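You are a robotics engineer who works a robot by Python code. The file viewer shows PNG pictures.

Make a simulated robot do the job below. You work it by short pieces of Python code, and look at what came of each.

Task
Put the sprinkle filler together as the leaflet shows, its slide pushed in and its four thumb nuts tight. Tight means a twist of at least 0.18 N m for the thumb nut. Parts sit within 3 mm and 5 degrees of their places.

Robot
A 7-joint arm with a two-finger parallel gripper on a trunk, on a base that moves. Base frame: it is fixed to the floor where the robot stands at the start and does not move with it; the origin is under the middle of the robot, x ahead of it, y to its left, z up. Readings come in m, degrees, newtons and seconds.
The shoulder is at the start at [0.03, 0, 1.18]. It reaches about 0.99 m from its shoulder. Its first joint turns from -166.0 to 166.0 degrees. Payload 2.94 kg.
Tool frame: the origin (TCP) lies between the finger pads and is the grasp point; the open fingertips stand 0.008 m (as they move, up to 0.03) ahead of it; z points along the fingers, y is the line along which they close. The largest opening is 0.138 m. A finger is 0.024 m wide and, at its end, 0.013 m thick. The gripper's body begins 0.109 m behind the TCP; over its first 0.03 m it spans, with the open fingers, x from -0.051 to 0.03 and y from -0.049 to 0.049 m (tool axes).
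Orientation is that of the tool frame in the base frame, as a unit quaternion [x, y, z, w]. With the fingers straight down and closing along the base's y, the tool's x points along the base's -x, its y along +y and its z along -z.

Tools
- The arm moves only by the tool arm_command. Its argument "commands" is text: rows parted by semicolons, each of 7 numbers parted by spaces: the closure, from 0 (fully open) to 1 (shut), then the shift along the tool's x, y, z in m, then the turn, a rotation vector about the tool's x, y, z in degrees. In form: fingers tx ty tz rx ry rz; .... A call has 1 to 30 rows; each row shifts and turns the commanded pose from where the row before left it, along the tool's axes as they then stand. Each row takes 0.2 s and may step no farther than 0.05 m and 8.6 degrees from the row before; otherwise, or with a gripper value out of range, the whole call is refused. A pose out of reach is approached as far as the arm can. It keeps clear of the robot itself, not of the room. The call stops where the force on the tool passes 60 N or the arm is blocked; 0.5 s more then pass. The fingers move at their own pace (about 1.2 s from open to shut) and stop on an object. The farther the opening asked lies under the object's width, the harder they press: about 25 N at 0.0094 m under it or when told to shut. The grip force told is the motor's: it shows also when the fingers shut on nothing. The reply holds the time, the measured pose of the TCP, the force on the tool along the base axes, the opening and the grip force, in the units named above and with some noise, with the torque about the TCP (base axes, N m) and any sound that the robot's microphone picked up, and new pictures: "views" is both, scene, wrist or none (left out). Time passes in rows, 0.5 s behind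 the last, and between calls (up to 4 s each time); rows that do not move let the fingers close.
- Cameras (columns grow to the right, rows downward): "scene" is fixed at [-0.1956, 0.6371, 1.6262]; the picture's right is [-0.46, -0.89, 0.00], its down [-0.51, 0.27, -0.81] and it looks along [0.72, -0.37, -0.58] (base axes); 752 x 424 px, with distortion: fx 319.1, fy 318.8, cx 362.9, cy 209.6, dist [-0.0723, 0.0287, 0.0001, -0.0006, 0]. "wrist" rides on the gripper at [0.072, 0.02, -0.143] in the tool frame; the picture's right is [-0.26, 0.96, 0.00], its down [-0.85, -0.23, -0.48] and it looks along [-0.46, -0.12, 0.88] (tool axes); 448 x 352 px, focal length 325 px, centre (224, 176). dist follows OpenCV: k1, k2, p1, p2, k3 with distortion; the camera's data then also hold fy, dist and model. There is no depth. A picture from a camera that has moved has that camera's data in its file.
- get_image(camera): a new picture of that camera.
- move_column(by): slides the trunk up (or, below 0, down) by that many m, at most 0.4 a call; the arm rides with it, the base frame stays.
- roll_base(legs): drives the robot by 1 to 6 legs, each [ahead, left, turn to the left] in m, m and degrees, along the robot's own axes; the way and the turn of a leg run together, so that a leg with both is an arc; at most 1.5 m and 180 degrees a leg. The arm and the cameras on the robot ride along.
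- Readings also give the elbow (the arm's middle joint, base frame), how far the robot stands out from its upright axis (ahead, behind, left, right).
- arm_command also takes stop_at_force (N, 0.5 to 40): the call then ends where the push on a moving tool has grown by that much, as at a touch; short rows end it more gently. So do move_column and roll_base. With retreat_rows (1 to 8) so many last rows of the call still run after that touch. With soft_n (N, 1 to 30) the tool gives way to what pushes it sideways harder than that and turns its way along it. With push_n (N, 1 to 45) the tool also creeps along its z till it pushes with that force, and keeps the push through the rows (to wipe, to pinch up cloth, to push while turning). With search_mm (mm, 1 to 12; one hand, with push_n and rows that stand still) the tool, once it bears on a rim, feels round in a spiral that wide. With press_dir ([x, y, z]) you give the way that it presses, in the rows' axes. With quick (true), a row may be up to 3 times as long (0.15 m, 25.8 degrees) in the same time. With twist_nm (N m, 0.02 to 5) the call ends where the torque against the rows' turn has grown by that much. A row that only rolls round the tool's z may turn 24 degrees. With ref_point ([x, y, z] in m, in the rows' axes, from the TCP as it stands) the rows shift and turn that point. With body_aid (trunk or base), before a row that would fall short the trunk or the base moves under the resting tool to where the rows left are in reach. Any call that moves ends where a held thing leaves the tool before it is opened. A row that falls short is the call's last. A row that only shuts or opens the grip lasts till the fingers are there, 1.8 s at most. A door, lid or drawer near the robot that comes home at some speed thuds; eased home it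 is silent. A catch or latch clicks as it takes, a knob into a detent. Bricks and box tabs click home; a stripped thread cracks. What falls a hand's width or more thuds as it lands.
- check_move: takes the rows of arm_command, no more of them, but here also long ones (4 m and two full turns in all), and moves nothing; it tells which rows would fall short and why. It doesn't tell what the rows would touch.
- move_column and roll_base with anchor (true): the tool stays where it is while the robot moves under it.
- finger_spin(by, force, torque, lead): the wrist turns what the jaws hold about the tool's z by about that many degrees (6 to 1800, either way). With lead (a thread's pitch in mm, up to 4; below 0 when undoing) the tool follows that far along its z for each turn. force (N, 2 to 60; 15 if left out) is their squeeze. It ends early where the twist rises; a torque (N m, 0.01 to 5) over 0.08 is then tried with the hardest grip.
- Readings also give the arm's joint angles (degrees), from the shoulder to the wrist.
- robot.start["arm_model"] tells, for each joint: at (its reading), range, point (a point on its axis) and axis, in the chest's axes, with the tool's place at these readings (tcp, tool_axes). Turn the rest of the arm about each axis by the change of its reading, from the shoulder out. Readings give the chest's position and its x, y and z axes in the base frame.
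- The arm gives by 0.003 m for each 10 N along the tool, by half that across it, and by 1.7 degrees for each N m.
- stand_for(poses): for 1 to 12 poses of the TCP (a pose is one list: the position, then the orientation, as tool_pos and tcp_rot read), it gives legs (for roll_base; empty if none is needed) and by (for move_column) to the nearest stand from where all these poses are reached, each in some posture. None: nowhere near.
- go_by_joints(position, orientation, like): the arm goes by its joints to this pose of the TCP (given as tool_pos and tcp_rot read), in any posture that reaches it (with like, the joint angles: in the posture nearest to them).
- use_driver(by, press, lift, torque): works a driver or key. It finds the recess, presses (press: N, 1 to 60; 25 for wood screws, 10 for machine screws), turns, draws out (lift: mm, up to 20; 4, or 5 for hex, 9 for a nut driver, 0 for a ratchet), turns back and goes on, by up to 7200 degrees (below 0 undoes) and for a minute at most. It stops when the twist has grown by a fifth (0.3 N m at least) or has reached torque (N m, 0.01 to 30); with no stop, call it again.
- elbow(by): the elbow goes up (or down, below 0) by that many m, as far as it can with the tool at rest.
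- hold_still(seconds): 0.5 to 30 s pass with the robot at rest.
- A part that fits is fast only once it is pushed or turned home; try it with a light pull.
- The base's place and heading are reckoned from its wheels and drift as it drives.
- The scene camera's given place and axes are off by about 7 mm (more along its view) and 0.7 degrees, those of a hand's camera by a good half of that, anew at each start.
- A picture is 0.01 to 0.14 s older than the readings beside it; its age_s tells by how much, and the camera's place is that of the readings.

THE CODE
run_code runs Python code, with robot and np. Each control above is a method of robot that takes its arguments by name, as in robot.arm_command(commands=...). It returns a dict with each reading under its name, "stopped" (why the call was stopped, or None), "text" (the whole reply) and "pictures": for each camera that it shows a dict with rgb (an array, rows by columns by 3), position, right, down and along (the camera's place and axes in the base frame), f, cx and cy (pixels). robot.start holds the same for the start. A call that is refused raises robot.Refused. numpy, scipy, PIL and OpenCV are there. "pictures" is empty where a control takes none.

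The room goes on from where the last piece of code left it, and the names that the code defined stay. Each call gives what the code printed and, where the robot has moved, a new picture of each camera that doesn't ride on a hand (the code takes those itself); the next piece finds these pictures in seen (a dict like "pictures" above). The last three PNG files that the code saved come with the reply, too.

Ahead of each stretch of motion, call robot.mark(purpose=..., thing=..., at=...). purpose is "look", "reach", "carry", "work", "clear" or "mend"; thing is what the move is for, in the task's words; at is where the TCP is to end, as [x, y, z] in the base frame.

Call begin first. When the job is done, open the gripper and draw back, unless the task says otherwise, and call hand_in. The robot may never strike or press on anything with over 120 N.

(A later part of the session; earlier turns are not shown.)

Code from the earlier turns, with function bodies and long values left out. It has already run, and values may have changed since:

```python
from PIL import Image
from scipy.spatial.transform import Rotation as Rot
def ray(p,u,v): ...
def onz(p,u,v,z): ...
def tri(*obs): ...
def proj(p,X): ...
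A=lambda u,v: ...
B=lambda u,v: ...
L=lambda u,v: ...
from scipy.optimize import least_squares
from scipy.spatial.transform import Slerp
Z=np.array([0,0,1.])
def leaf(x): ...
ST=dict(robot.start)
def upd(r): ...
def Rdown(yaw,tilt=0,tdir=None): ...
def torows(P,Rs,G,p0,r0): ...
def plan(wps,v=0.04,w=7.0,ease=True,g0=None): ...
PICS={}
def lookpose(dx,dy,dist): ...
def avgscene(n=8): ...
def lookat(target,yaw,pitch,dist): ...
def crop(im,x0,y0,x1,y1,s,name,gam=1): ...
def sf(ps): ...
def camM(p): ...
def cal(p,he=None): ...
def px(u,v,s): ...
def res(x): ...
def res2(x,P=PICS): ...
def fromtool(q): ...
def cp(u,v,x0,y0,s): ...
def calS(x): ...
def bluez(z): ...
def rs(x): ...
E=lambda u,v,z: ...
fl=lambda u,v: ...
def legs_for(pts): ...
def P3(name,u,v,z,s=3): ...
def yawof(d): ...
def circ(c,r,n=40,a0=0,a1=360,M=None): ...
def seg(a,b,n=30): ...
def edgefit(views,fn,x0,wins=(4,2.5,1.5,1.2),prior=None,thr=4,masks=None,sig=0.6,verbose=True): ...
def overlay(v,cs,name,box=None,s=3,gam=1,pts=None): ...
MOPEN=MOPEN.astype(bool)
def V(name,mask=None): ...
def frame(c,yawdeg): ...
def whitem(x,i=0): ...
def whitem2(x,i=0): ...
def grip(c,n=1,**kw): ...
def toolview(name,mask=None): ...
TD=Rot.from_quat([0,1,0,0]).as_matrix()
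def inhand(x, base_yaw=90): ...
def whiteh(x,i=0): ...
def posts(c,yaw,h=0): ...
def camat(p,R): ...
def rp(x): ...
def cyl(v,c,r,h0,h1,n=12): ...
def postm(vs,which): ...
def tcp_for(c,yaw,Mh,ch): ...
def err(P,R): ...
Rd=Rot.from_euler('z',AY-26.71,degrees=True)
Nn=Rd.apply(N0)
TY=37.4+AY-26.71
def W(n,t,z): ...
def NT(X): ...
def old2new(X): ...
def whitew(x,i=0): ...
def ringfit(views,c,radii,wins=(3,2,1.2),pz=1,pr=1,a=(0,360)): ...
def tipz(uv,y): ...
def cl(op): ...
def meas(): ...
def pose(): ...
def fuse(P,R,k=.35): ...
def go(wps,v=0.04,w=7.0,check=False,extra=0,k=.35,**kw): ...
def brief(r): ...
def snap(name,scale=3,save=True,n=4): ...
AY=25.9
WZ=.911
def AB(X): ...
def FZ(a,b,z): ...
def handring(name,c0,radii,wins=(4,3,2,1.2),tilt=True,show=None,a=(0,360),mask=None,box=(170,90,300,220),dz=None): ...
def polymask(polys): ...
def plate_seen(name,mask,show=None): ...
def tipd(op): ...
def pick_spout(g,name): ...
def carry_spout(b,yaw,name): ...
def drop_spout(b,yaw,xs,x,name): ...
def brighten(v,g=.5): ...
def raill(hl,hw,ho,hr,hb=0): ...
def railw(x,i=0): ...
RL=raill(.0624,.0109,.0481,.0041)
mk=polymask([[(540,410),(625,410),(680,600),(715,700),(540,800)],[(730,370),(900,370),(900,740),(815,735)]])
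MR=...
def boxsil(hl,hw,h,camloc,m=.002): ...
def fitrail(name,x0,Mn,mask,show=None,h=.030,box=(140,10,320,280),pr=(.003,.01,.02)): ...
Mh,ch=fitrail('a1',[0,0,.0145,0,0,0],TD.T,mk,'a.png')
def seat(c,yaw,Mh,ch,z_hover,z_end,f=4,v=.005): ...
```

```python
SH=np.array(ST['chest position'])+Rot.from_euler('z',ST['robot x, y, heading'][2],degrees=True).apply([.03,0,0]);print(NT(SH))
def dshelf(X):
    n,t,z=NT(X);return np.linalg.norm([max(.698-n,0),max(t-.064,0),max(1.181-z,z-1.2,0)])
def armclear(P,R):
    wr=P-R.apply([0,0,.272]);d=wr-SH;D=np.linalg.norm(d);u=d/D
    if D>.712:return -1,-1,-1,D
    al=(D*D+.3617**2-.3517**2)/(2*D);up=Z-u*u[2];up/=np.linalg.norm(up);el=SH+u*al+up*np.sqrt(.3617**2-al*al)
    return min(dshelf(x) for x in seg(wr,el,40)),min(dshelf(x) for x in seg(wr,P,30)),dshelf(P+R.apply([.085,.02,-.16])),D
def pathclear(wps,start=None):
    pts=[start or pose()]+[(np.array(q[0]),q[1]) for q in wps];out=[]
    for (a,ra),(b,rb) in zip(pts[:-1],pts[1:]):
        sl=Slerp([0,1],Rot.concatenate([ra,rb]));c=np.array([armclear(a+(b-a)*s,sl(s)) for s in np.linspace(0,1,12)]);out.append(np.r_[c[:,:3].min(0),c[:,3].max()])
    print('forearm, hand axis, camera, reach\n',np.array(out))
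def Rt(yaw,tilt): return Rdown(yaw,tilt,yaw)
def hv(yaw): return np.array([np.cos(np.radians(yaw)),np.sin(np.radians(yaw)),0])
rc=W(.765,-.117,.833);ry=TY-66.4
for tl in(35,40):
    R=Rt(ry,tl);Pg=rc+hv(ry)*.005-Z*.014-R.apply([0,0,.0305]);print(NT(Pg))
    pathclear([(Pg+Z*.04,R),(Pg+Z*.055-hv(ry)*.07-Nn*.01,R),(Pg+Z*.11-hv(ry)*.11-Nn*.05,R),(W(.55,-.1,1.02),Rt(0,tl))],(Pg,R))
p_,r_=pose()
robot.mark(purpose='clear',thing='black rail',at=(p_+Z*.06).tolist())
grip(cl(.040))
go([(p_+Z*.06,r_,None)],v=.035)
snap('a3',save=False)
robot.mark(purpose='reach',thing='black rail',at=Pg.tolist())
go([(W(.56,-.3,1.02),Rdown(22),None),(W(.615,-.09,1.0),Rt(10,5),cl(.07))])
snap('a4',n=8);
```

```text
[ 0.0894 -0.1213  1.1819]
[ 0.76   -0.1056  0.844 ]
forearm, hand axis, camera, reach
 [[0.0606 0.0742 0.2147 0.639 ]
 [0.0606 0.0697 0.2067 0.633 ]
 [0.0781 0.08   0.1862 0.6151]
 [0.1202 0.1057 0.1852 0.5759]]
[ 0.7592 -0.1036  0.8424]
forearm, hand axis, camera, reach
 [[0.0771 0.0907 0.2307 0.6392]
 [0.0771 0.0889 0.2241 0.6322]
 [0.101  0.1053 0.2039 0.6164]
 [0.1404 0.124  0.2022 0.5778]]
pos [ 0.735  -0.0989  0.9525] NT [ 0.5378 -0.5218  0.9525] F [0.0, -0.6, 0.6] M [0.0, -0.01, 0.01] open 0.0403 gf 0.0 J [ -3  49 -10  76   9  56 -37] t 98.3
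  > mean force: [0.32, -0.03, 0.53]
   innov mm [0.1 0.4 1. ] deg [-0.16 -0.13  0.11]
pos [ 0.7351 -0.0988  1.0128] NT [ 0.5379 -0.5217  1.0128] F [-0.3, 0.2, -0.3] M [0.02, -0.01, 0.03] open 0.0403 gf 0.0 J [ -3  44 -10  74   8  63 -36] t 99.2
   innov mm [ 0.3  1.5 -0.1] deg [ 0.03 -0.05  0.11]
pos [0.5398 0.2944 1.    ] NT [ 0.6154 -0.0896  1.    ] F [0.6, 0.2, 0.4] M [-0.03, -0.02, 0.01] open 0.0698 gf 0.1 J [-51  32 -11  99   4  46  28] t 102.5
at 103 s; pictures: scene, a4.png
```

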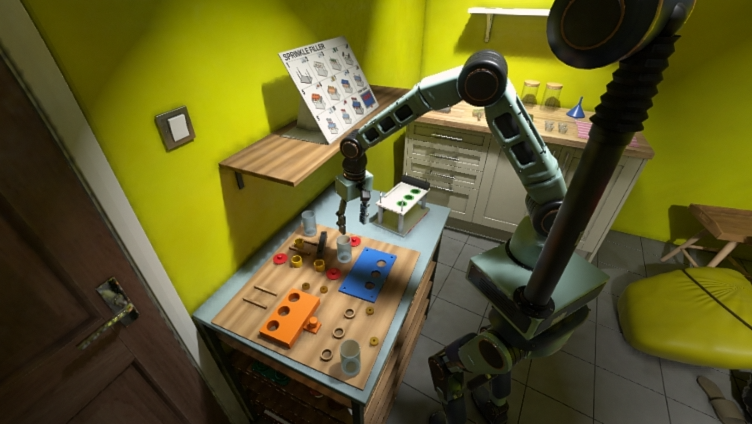

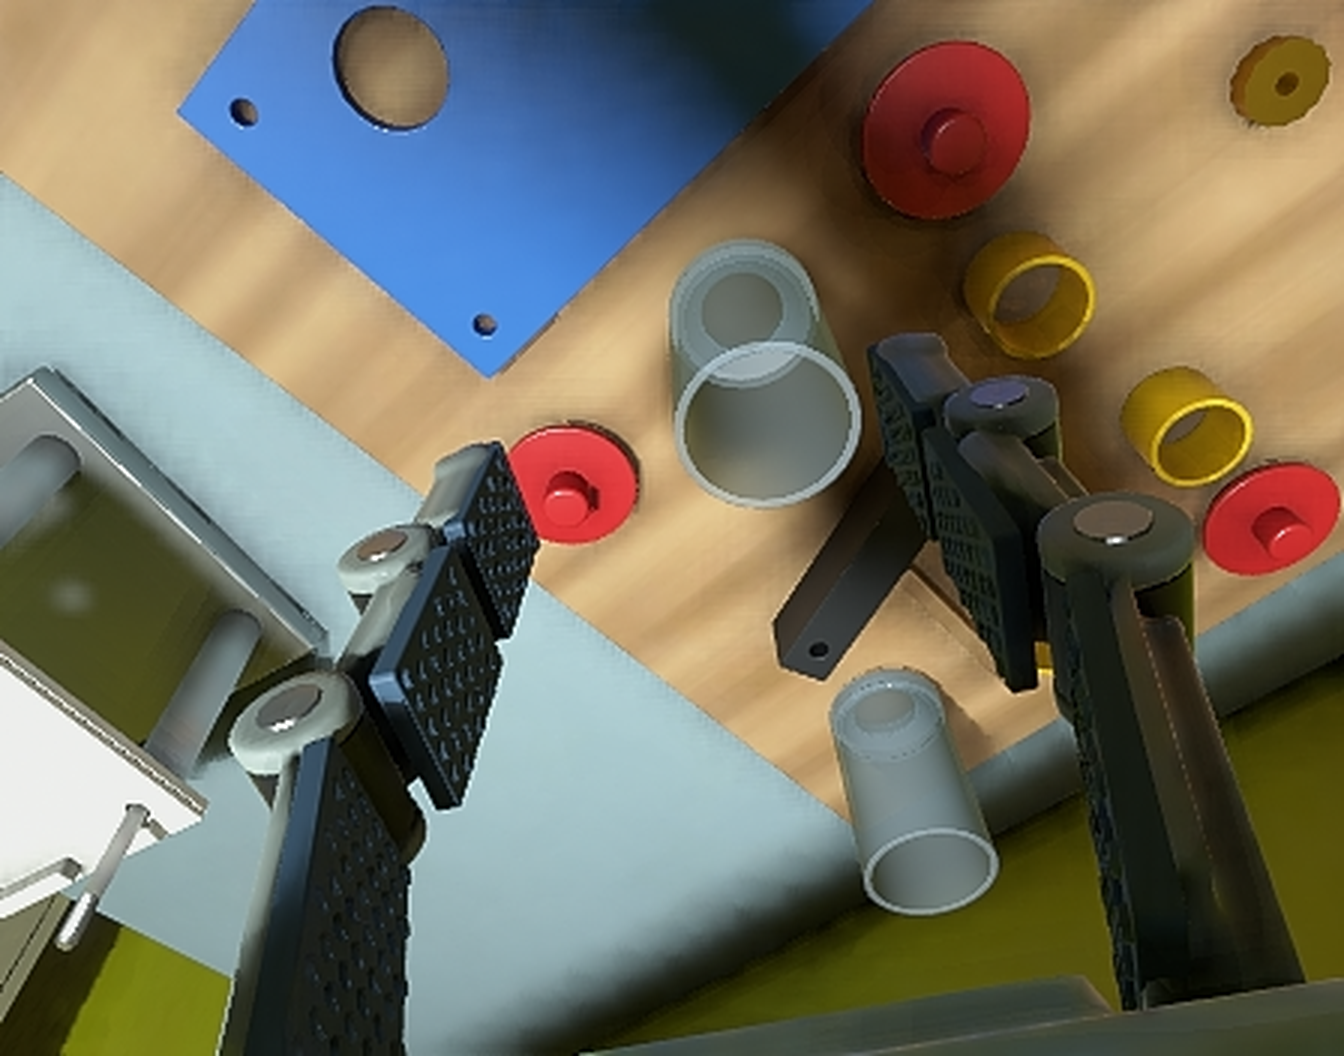

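```python
k1=P3('a4',819,650,.833);k2=old2new(P3('C',1159,201,.833));print(NT(k1),NT(k2),np.linalg.norm(k1-k2),yawof(k1-k2))
Cn=cal(PICS['C']);Cn=dict(Cn,position=old2new(Cn['position']),right=Rd.apply(Cn['right']),down=Rd.apply(Cn['down']),along=Rd.apply(Cn['along']),mask=MOPEN)
a4=V('a4')
for n,obs in dict(tube2top=[(a4,768,425),(Cn,976,366),(V('N'),160,913)],lid2=[(a4,958,142),(Cn,897,83)],lid3=[(a4,566,505),(Cn,969,508),(V('Z'),872,752),(V('N'),33,810)],
   y3=[(a4,1044,305),(Cn,1078,63),(V('N'),492,846)],y2=[(a4,1202,443),(V('N'),587,981)],nut2=[(a4,1288,82),(V('N'),659,655),(V('P'),627,841)]).items():
    X,e=tri(*[(v,*px(u,w,3)) for v,u,w in obs]);print(n,NT(X),e)
t2=ringfit([a4,Cn],W(.662,-.1,.897),[.0245,.0222]);print(NT(t2[:3]))
t3=ringfit([a4],P3('a4',931,871,t2[2]),t2[3:],pz=1e-6);print(NT(t3[:3]))
crop(a4['rgb'],200,70,350,310,6,'a.png',.8)
```

```text
[ 0.7838 -0.1599  0.833 ] [ 0.7421 -0.0694  0.833 ] 0.09964558557421377 -28.75010703433973
tube2top [ 0.6544 -0.0921  0.9044] [0.0016, 0.0018, 0.0004]
lid2 [ 0.6527 -0.0096  0.8294] [0.0015, 0.0015]
lid3 [ 0.6655 -0.1873  0.8312] [0.0004, 0.0018, 0.001, 0.0011]
y3 [ 0.7122 -0.0161  0.8377] [0.0013, 0.0014, 0.0006]
y2 [ 0.797  -0.0002  0.8364] [0.0011, 0.0011]
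nut2 [0.6851 0.0625 0.8014] [0.0327, 0.0186, 0.0144]
fit [0.5774 0.3147 0.904  0.0231 0.0221] n [53, 35] med 0.48
[ 0.6577 -0.0957  0.904 ]
fit [0.7704 0.3705 0.904  0.0244 0.0244] n [84] med 0.26
[ 0.8459 -0.1659  0.904 ]
at 103 s; pictures: a.png
```

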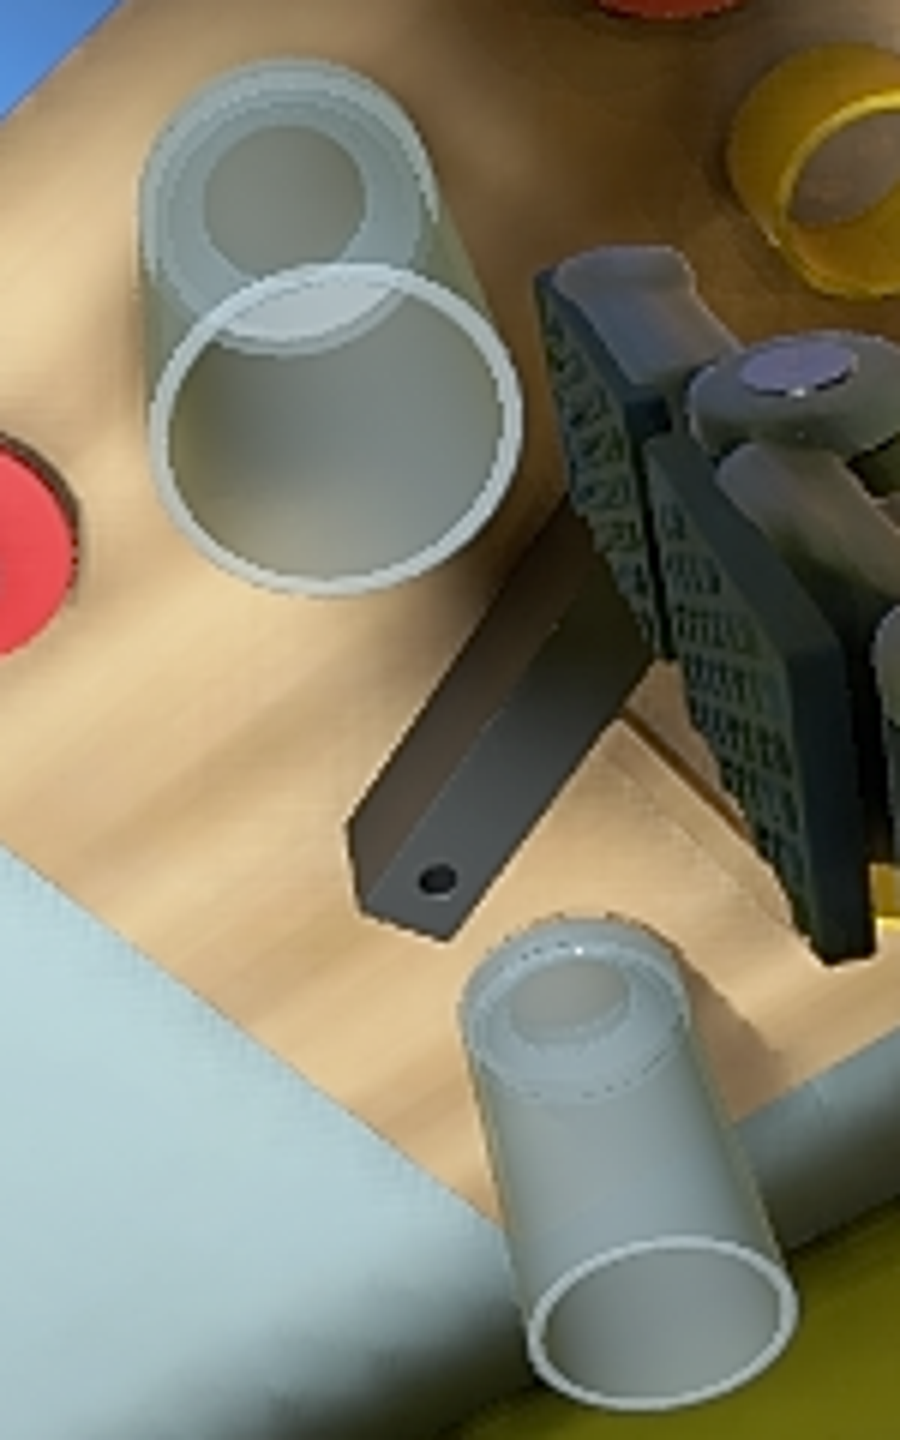

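```python
rc=W(.764,-.116,.833);ry=-29.0;TL=38
R=Rt(ry,TL);Pg=rc+hv(ry)*.005-Z*.014-R.apply([0,0,.0305])
wps=[(W(.675,-.03,.985),Rt(-20,32),cl(.05)),(Pg+Z*.06-hv(ry)*.06,R,cl(.045)),(Pg+Z*.042-hv(ry)*.025,R,None)]
pathclear(wps);go(wps,check=True)
go(wps,v=.03,w=6)
snap('a5',n=12);print(NT(np.array(ST['elbow'])))
```

```text
forearm, hand axis, camera, reach
 [[0.1069 0.0856 0.1443 0.5497]
 [0.074  0.0734 0.1483 0.6207]
 [0.0752 0.0808 0.2099 0.6256]]
11 every row is in reach
   innov mm [0.2 0.  0.2] deg [ 0.05  0.23 -0.01]
pos [0.641  0.3806 0.8851] NT [ 0.748  -0.0807  0.8851] F [0.3, -0.5, 0.1] M [0.01, -0.02, -0.04] open 0.045 gf 0.1 J [-76  70 -37  68  -4  46  92] t 105.6
[0.3767 0.0746 1.2763]
at 106 s; pictures: scene, a5.png
```

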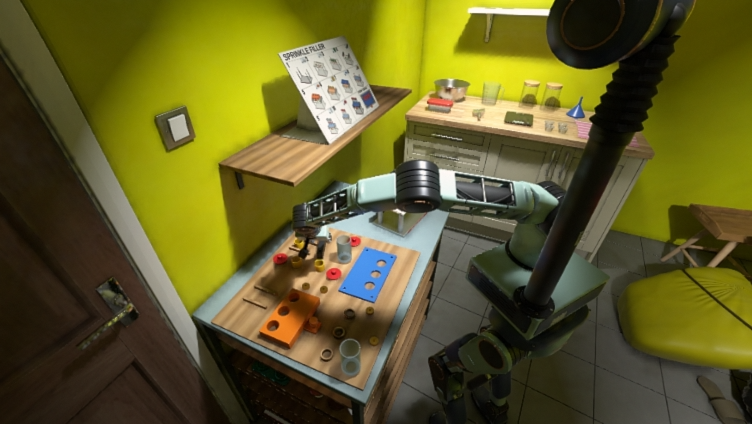

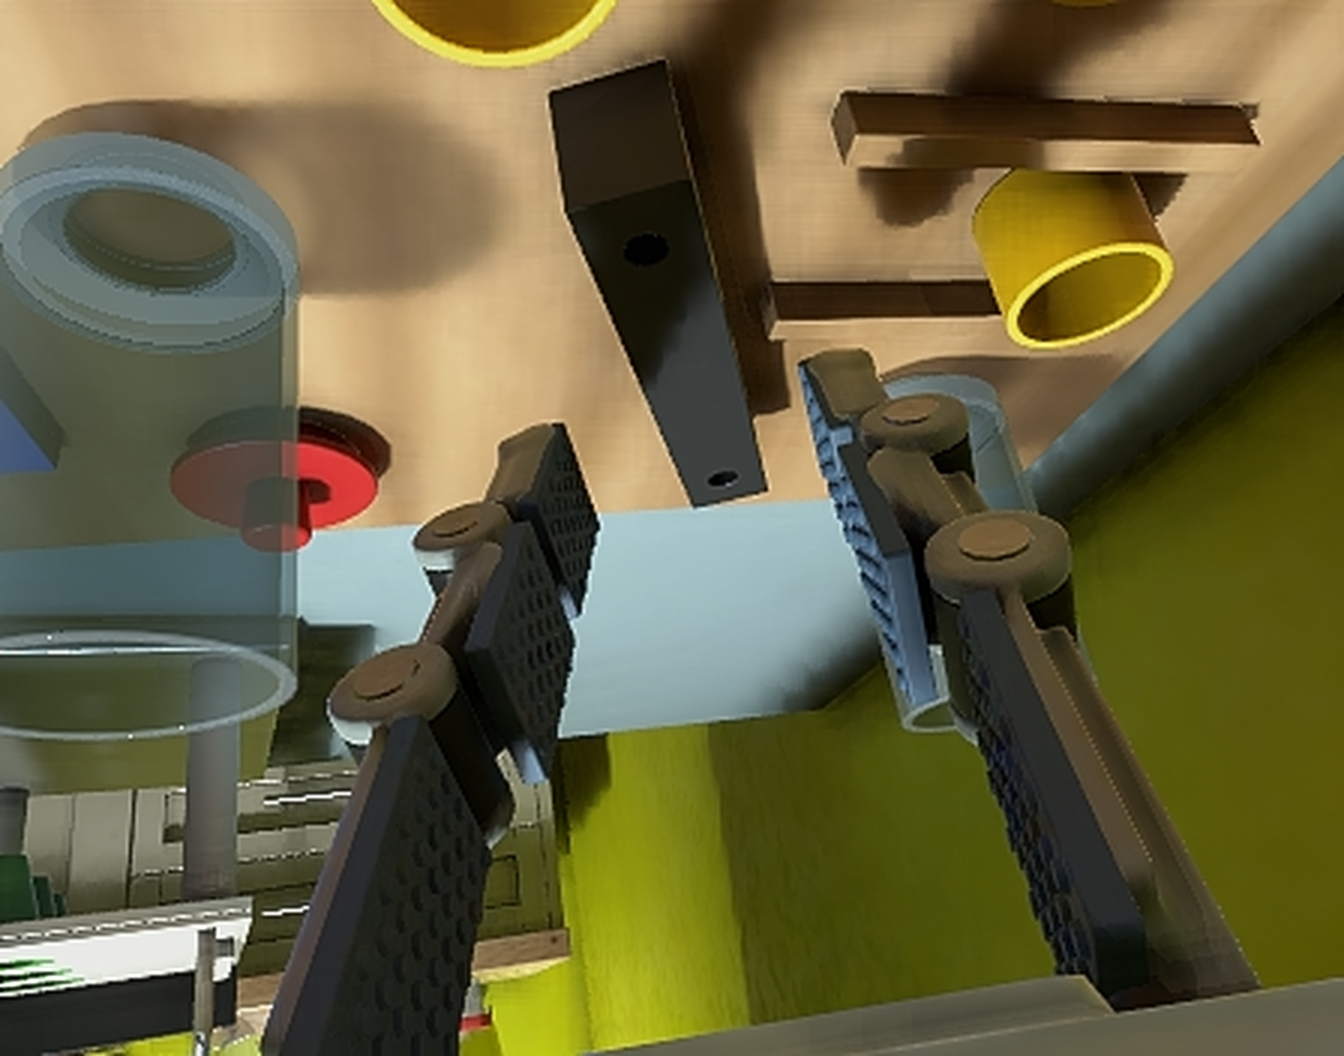

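```python
v=brighten(V('a5'));RH=.0285
def railw2(x,i=0):
    M=Rot.from_euler('z',x[3]*1000,degrees=True).as_matrix();return [x[:3]+c@M.T for c in cs]
h=[P3('a5',*c,.833) for c in[(645,249),(722,478)]];print(np.linalg.norm(h[1]-h[0]))
c0=(h[0]+h[1])/2;y0=yawof(h[1]-h[0]);loc=Rot.from_euler('z',-y0,degrees=True).apply(v['position']-c0)
cs=boxsil(.0624,.0109,RH,loc)+RL[-2:]+[seg([-.0624,s*.0109,-.002],[-.0624,s*.0109,-RH+.002],16) for s in(-1,1)]+[seg([-.0624,-.009,0],[-.0624,.009,0],14)]
xr=edgefit([v],railw2,[*c0,y0/1000],wins=(3,2,1.2),thr=3);print(NT(xr[:3]),xr[3]*1000)
overlay(v,railw2(xr),'a.png',box=(170,10,290,180),s=6)
Mr=Rot.from_euler('z',-xr[3]*1000,degrees=True)
for c,z in(((772,283),.805),((776,322),.817),((771,338),.817)):print(Mr.apply(P3('a5',*c,z)-xr[:3]))
print('batten h',tri((V('a5'),*px(843,163,3)),(Cn,*px(1246,133,3))),NT(P3('a5',847,92,.805)))
```

```text
0.09818531285101499
fit [ 0.6752  0.3614  0.835  -0.03  ] n [196] med 0.22
[ 0.764  -0.1165  0.835 ] -29.98797706367817
[ 0.0106  0.0232 -0.03  ]
[ 0.0096  0.0218 -0.018 ]
[ 0.0157  0.02   -0.018 ]
batten h (array([0.6445, 0.4193, 0.833 ]), [0.0014, 0.0014]) [ 0.7868 -0.0609  0.805 ]
at 106 s; pictures: a.png
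```

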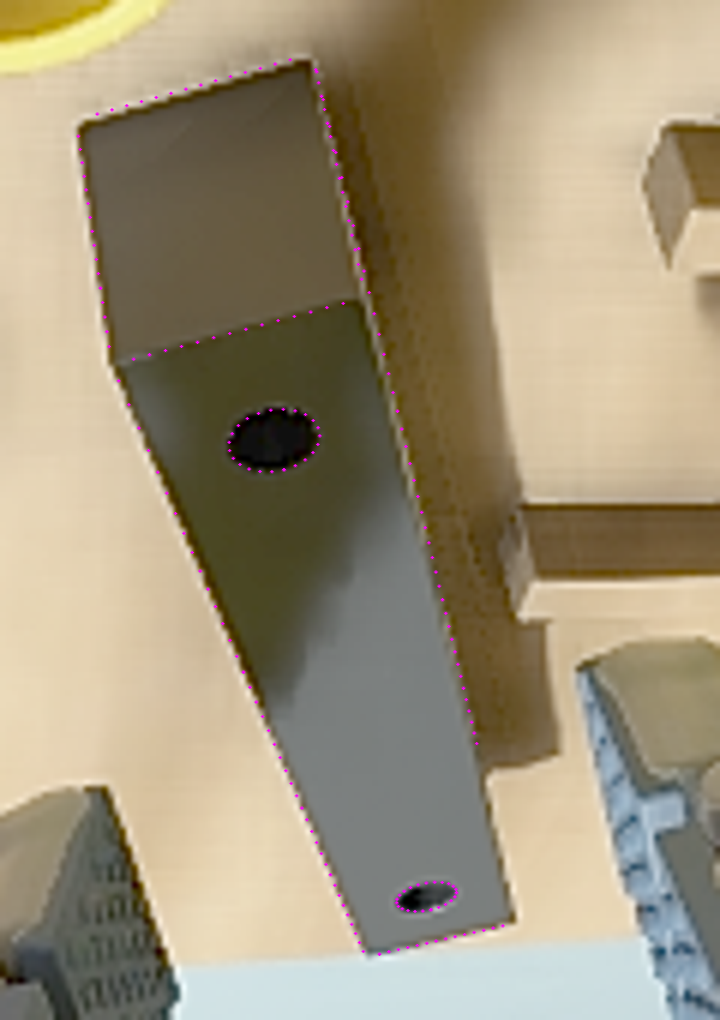

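```python
ry=xr[3]*1000;rc=np.r_[xr[:2],.8345];R=Rt(ry,TL);Pg=rc+hv(ry)*.003-Z*.013-R.apply([0,0,.0305])
go([(Pg,R,cl(.036))],v=.018)
grip(cl(.008))
p_,r_=pose();Mn=r_.as_matrix().T@Rot.from_euler('z',ry,degrees=True).as_matrix();cn=r_.inv().apply(rc-p_);print(cn)
Ph,Rh=tcp_for(FZ(0,.097+.03,1.005),AY,Mn,cn)
wps=[(Pg+Z*.04,R,None),(Pg+Z*.058-hv(ry)*.07-Nn*.01,R,None),(Pg+Z*.125-hv(ry)*.10-Nn*.06,R,None),(W(.56,-.13,1.025),Rt(0,TL),None),(Ph,Rh,None)]
pathclear(wps);go(wps,check=True)
```

```text
innov mm [-0.4 -0.7 -0.1] deg [0.07 0.19 0.02]
pos [0.6614 0.369  0.8455] NT [ 0.7575 -0.1021  0.8455] F [-0.1, -0.2, -0.6] M [-0.02, -0.01, 0.02] open 0.0362 gf 0.1 J [-73  75 -37  64  -4  44  93] t 107.1
pos [0.6614 0.369  0.8455] NT [ 0.7575 -0.1021  0.8455] F [-0.3, -0.5, -0.4] M [0.0, 0.0, -0.04] open 0.022 gf 25.6 J [-73  75 -37  64  -4  44  93] t 107.6
  > mean force: [-0.23, 0.08, 0.25]
[-0.0057  0.0003  0.0184]
forearm, hand axis, camera, reach
 [[0.0692 0.0814 0.2217 0.6376]
 [0.0692 0.0782 0.2129 0.6314]
 [0.0908 0.0931 0.1835 0.615 ]
 [0.133  0.1105 0.1827 0.5674]
 [0.2753 0.1998 0.2717 0.353 ]]
16 every row is in reach
at 108 s; pictures: scene
```

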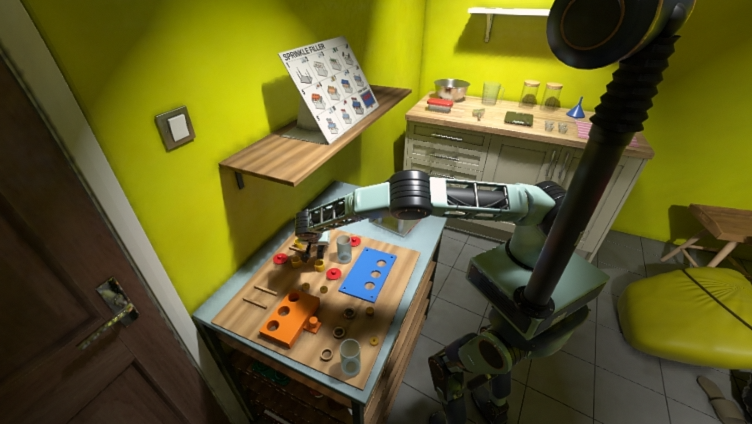

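```python
robot.mark(purpose='carry',thing='black rail',at=tcp_for(FZ(0,.097,.9395),AY,Mn,cn)[0].tolist())
go(wps,v=.03,w=6)
snap('a6',n=12);
```

```text
innov mm [-1.4 -0.6 -1.3] deg [ 0.03 -0.   -0.06]
pos [0.6232 0.0963 1.0155] NT [ 0.5643 -0.2985  1.0155] F [0.1, -0.5, -1.4] M [0.05, -0.01, 0.02] open 0.022 gf 24.3 J [-60  26 -53 133 -70 -28  68] t 112.3
at 112 s; pictures: scene, a6.png
```

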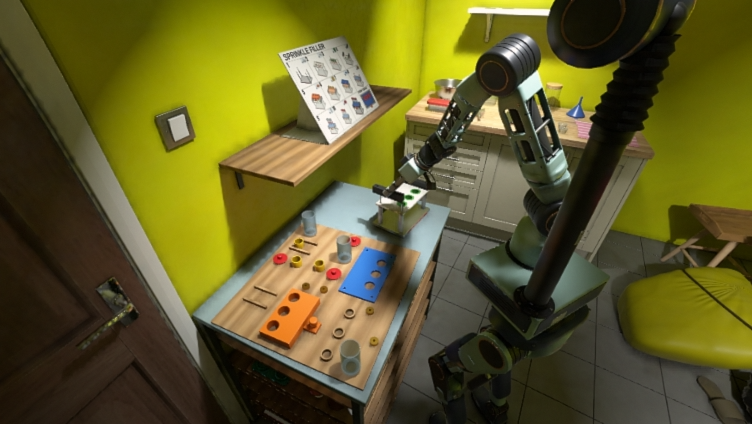

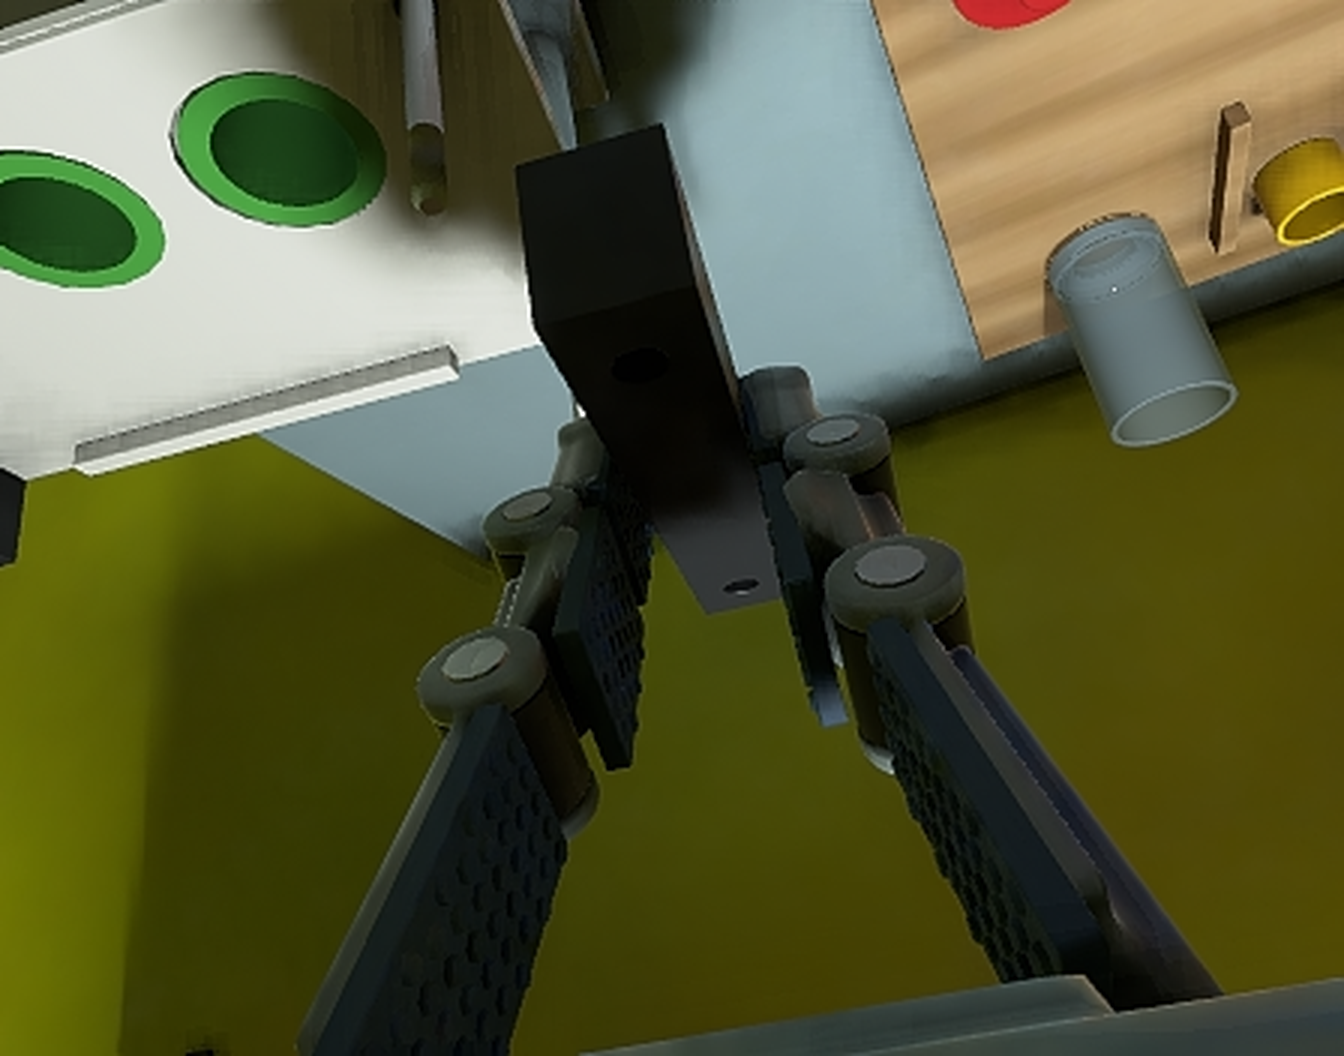

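```python
v=brighten(toolview('a6',mk));loc=Mn.T@(v['position']-cn)
cs=boxsil(.0624,.0109,.028,loc)+RL[-2:]+[seg([-.0624,s*.0109,-.002],[-.0624,s*.0109,-.026],16) for s in(-1,1)]+[seg([-.0624,-.009,0],[-.0624,.009,0],14)]
def fn(x,i=0):
    M=Rot.from_rotvec(x[3:6]).as_matrix()@Mn;return [x[:3]+q@M.T for q in cs]
x=edgefit([v],fn,[*cn,0,0,0],wins=(3,1.5,1.2),thr=3,prior=[1,1,1,.01,.01,.01]);print((x[:3]-cn)*1000,np.degrees(x[3:]))
overlay(v,fn(x),'a.png',box=(130,10,290,220),s=6)
Mh,ch=Rot.from_rotvec(x[3:6]).as_matrix()@Mn,x[:3]
M6=polymask([[(290,1056),(410,660),(480,500),(555,420),(520,330),(505,160),(672,115),(745,360),(815,360),(905,450),(975,560),(1230,1000),(1344,980),(1344,1056)]])
vv=brighten(V('a6',M6),.7)
def asm(x,i=0):
    F_=frame(x[:3],x[3]*1000)
    return [circ(F_(-.0241,k*.0548),.0147) for k in(0,1)]+[seg(F_(.0623,.065),F_(.0623,.11),16),seg(F_(-.0623,-.03),F_(-.0623,.08)),seg(F_(-.06,.112),F_(0,.112))]+cyl(vv,F_(-.048,.097),.003,.005,.045,20)
y=edgefit([vv],asm,[*FZ(0,0,WZ),AY/1000],wins=(3,1.5,1.2),prior=[1,1,.0005,.0002]);print(AB(y[:3]),y[3]*1000,AB(frame(y[:3],y[3]*1000)(0,.097)))
overlay(vv,asm(y)+[circ(frame(y[:3],y[3]*1000)(-.048,.097,.0495),.002,10)],'b.png',box=(0,0,220,170),s=6)
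```

```text
fit [-0.0058 -0.0006  0.0177 -0.0039 -0.0069 -0.0007] n [158] med 0.19
[-0.1273 -0.8732 -0.643 ] [-0.2255 -0.3944 -0.0429]
fit [ 0.6943 -0.0101  0.9129  0.0265] n [79] med 0.28
[0.0011 0.     0.9129] 26.47530800590763 [0.0001 0.097  0.9129]
at 112 s; pictures: a.png, b.png
```

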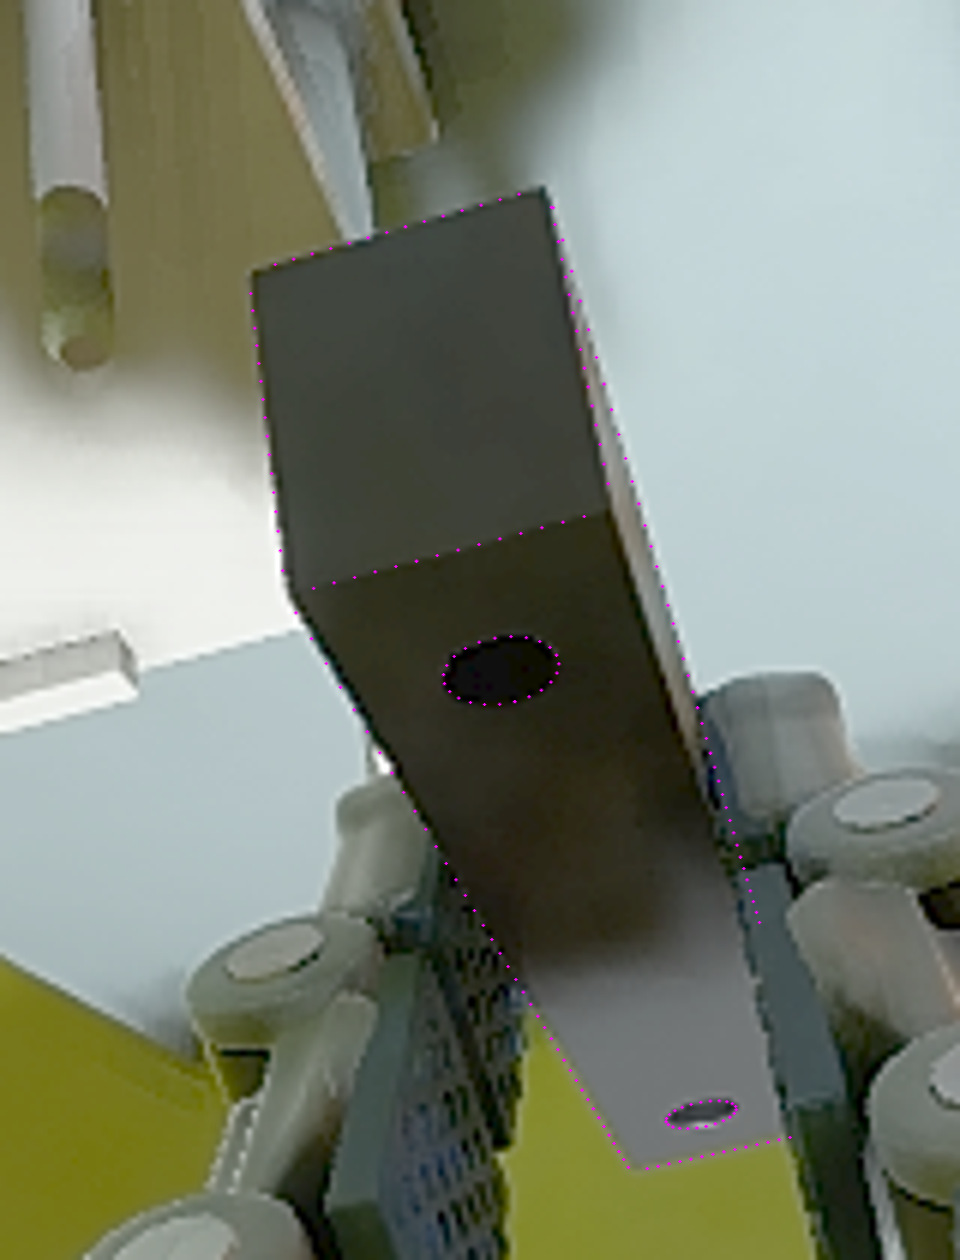

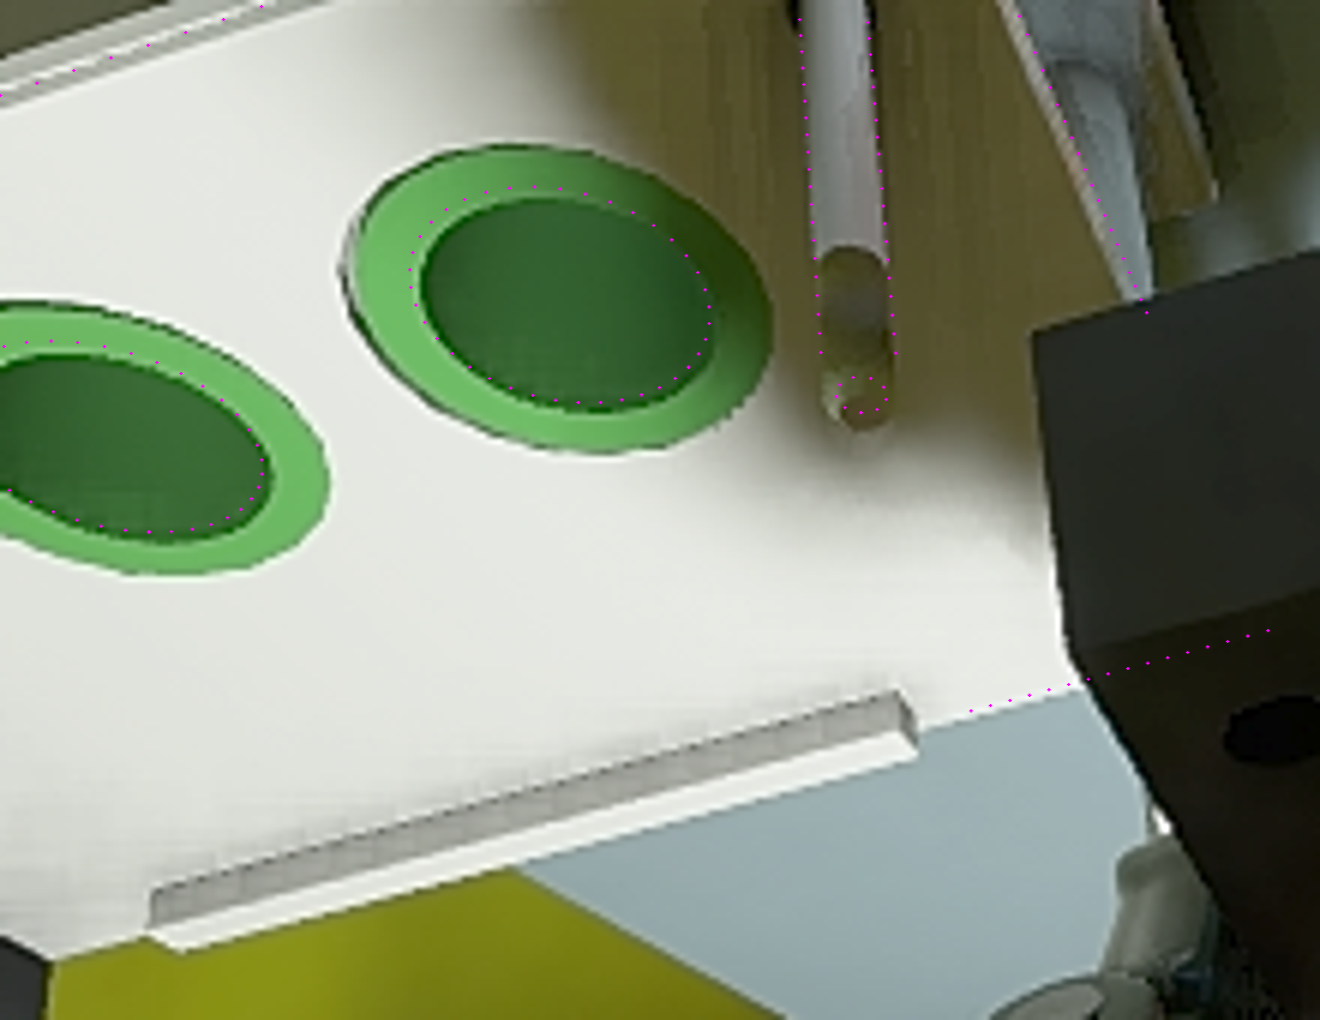

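```python
ob=[((-.0241,.0548,0),(568,305)),((-.0241,0,0),(125,448)),((-.048,.097,.0495),(863,411)),((.0502,.058,0),(897,692)),((.0502,-.058,0),(153,892))]
def rp(x): return np.r_[np.concatenate([proj(vv,frame(x[:3],x[3]*1000)(*a))[0]-px(*u,6) for a,u in ob]),(x[2]-WZ)/.001*.4,(x[3]*1000-AY)/.2*.4]
f=least_squares(rp,[*FZ(0,0,WZ),AY/1000],x_scale=1e-3);print(AB(f.x[:3]),f.x[3]*1000,np.round(f.fun,1))
def asm(x,i=0):
    F_=frame(x[:3],x[3]*1000)
    return [circ(F_(-.0241,k*.0548),.0147) for k in(0,1)]+[seg(F_(.0623,.065),F_(.0623,.082),10),seg(F_(.0623,-.08),F_(.0623,-.062),10),seg(F_(.0502,-.055),F_(.0502,.055),20)]+cyl(vv,F_(-.048,.097),.003,.005,.045,20)
y=edgefit([vv],asm,f.x,wins=(1.2,1.2),prior=[1,1,.0005,.0001]);print(AB(y[:3]),y[3]*1000,AB(frame(y[:3],y[3]*1000)(0,.097)))
overlay(vv,asm(y)+[circ(frame(y[:3],y[3]*1000)(-.048,.097,.0495),.002,10)],'b.png',box=(0,0,220,170),s=6)
for k in('T','U','V','X','Y'):print(k,PICS[k]['tcp'][2])
print(AB(tri((V('U'),*px(1219,229,3)),(V('X'),*px(836,222,3)),(V('V'),*px(1162,210,3)),(V('Y'),*px(813,200,3)))[0]),AB(tri((V('U'),*px(172,421,3)),(V('T'),*px(491,288,3)),(V('V'),*px(224,383,3)),(V('M'),*px(605,812,3)))[0]))
```

```text
[ 0.0021 -0.0003  0.9132] 26.171400503366588 [ 0.2  1.3 -1.7  0.5  1.  -0.1 -1.  -1.1  1.3 -1.6  0.9  0.5]
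fit [ 0.6957 -0.0092  0.9132  0.0269] n [121] med 0.22
[0.0028 0.0002 0.9132] 26.8688074647968 [0.0011 0.0972 0.9132]
T 1.0133
U 0.9904
V 1.0137
X 0.9904
Y 1.0149
[-0.0475  0.0962  0.9606] [-0.0479 -0.0971  0.9605]
at 112 s; pictures: b.png
```

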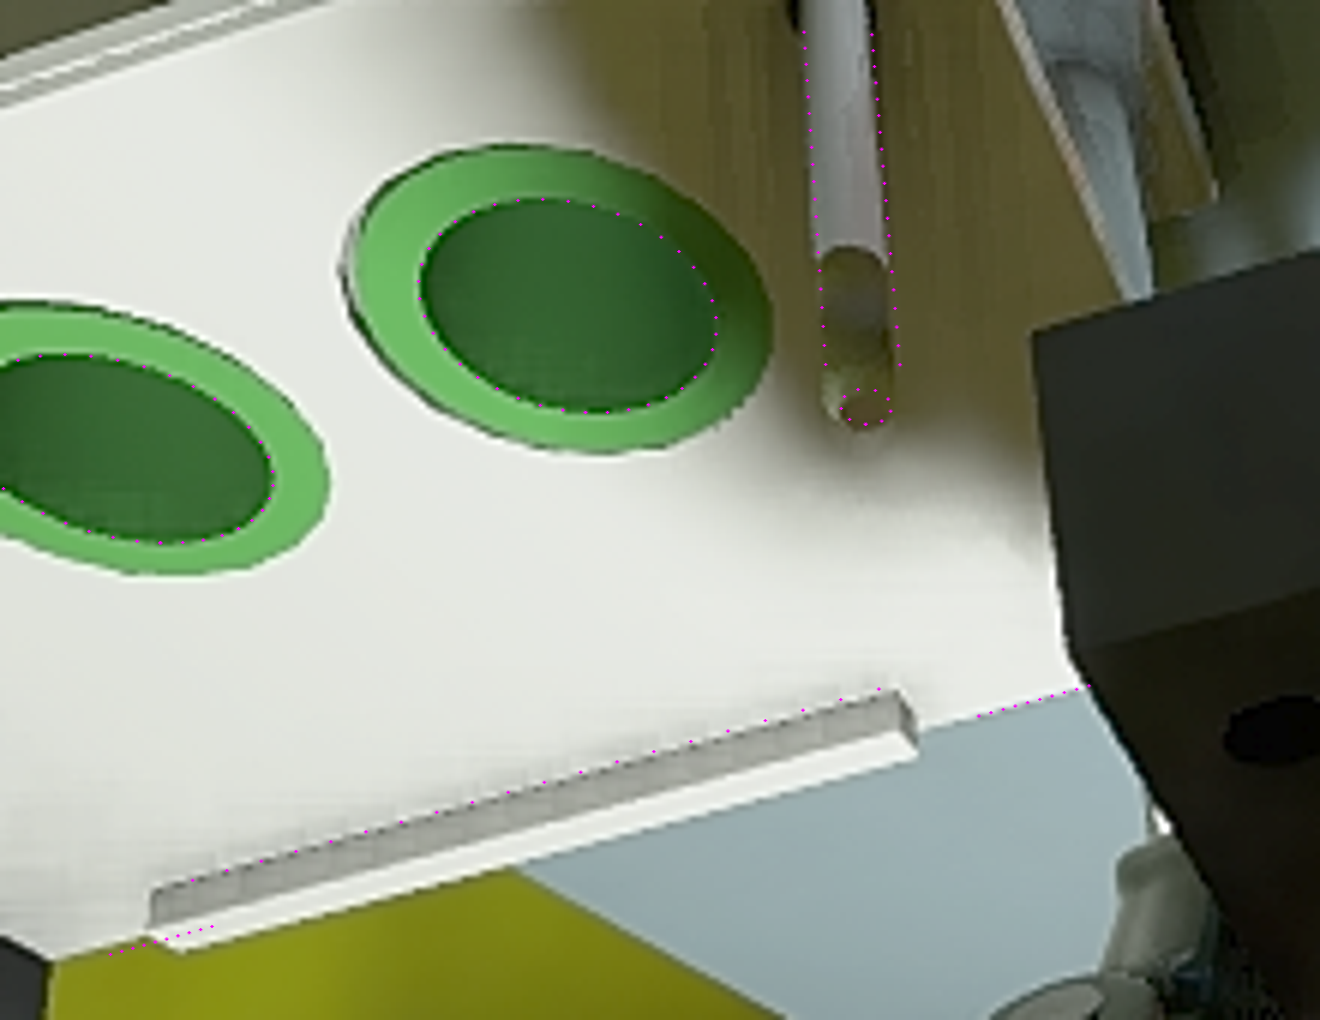

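```python
r=seat(FZ(.0014,.0968,0),AY+.15,Mh,ch,.962+.028+.005,WZ+.028-.002)
snap('a7');
```

```text
innov mm [ 0.2  1.1 -0.6] deg [-0.02  0.09  0.01]
pos [0.6381 0.0709 1.0055] NT [ 0.5612 -0.3277  1.0055] F [-0.1, 0.6, -0.4] M [0.0, 0.04, 0.0] open 0.022 gf 24.8 J [-55  30 -53 131 -72 -33  67] t 113.0
   innov mm [ 0.4  0.  -0. ] deg [ 0.09 -0.21 -0.17]
pos [0.6382 0.0709 0.9504] NT [ 0.5613 -0.3278  0.9504] F [-0.4, -1.4, -0.1] M [0.02, -0.01, -0.03] open 0.022 gf 24.3 J [-53  41 -50 131 -58 -40  57] t 116.4
  > stopped in row 13: the force on the tool changed by as much as was asked; the commanded pose now lies on the row's line, as far along as the tool got
part ref at [0.0015 0.0968 0.9398]
at 116 s; pictures: scene, a7.png
```

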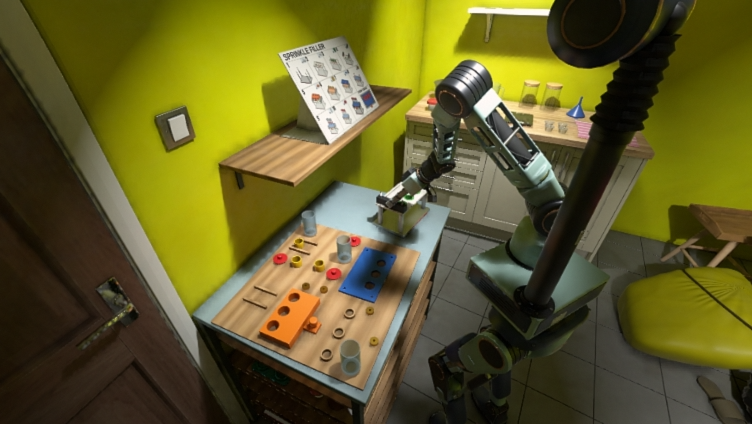

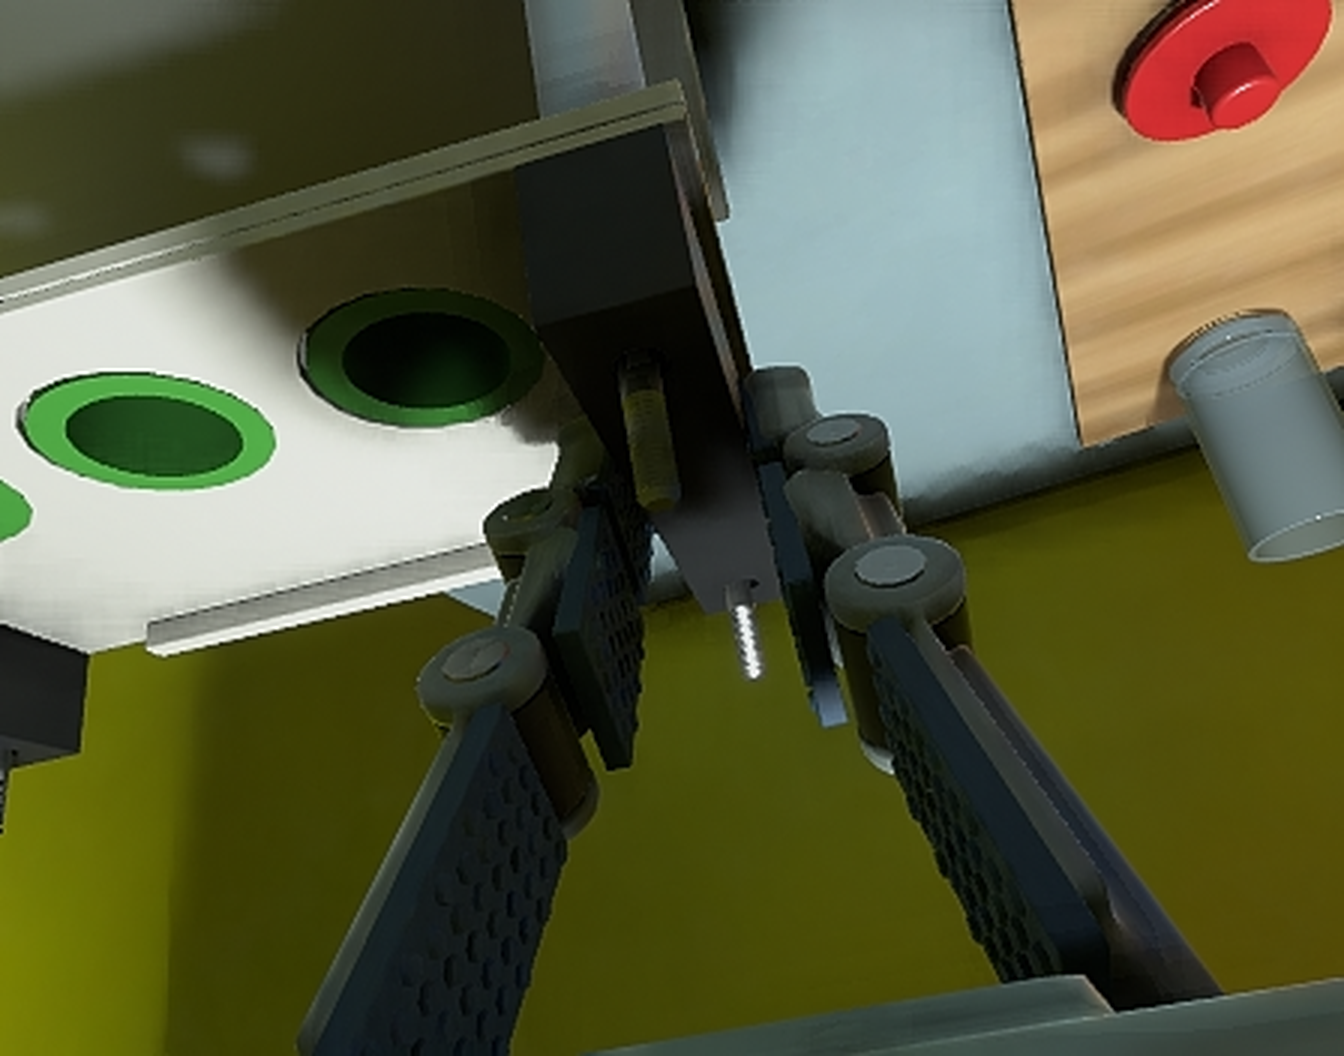

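```python
def slidel(hw,hl,ha,pit,r):
    return [seg([s*hw,-hl+.004,0],[s*hw,hl-.004,0],50) for s in(-1,1)]+[seg([-hw+.004,s*hl,0],[hw-.004,s*hl,0],30) for s in(-1,1)]+[circ([ha,k*pit,0],r) for k in(-1,0,1)]
def slidew(x,i=0):
    M=Rot.from_euler('z',x[3]*1000,degrees=True).as_matrix();return [x[:3]+c@M.T for c in slidel(*x[4:9])]
cD=np.array([P3('D',*c,.835) for c in[(569,180),(932,398),(797,575),(457,397)]]);print([np.linalg.norm(cD[i]-cD[(i+1)%4]) for i in range(4)])
xs2=edgefit([V('D'),V('E')],slidew,[*cD.mean(0),(yawof(cD[1]-cD[0])+90)/1000,.049,.085,.024,.0548,.0175],wins=(2,1.5,1.2));print(xs2[3]*1000)
M2=Rot.from_euler('z',-xs2[3]*1000,degrees=True)
cN=np.array([P3('N',*c,.8335) for c in[(786,622),(835,835),(1315,522)]]);print([NT(c) for c in cN],yawof(cN[1]-cN[0]),yawof(cN[2]-cN[0]))
Image.fromarray(PICS['Ua']['rgb']).resize((1344,1056),Image.LANCZOS).save('a.png');Image.fromarray(PICS['Xaa' if 'Xaa' in PICS else 'Xa']['rgb']).resize((1344,1056),Image.LANCZOS).save('b.png')
overlay(V('D'),slidew(xs2),'c.png',box=(140,50,320,200),s=7,gam=.8)
```

```text
[np.float64(0.1682511982848837), np.float64(0.09893743560554896), np.float64(0.16839903049576288), np.float64(0.09885519441698246)]
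fit [0.4192 0.5775 0.8345 0.0404 0.0497 0.0848 0.0239 0.0548 0.0182] n [280, 149] med 0.14
40.44840222751197
[array([0.6357, 0.1093, 0.8335]), array([0.7373, 0.1136, 0.8335]), array([0.6307, 0.28  , 0.8335])] 39.02027410229591 128.2409509943994
at 116 s; pictures: a.png, b.png, c.png
```

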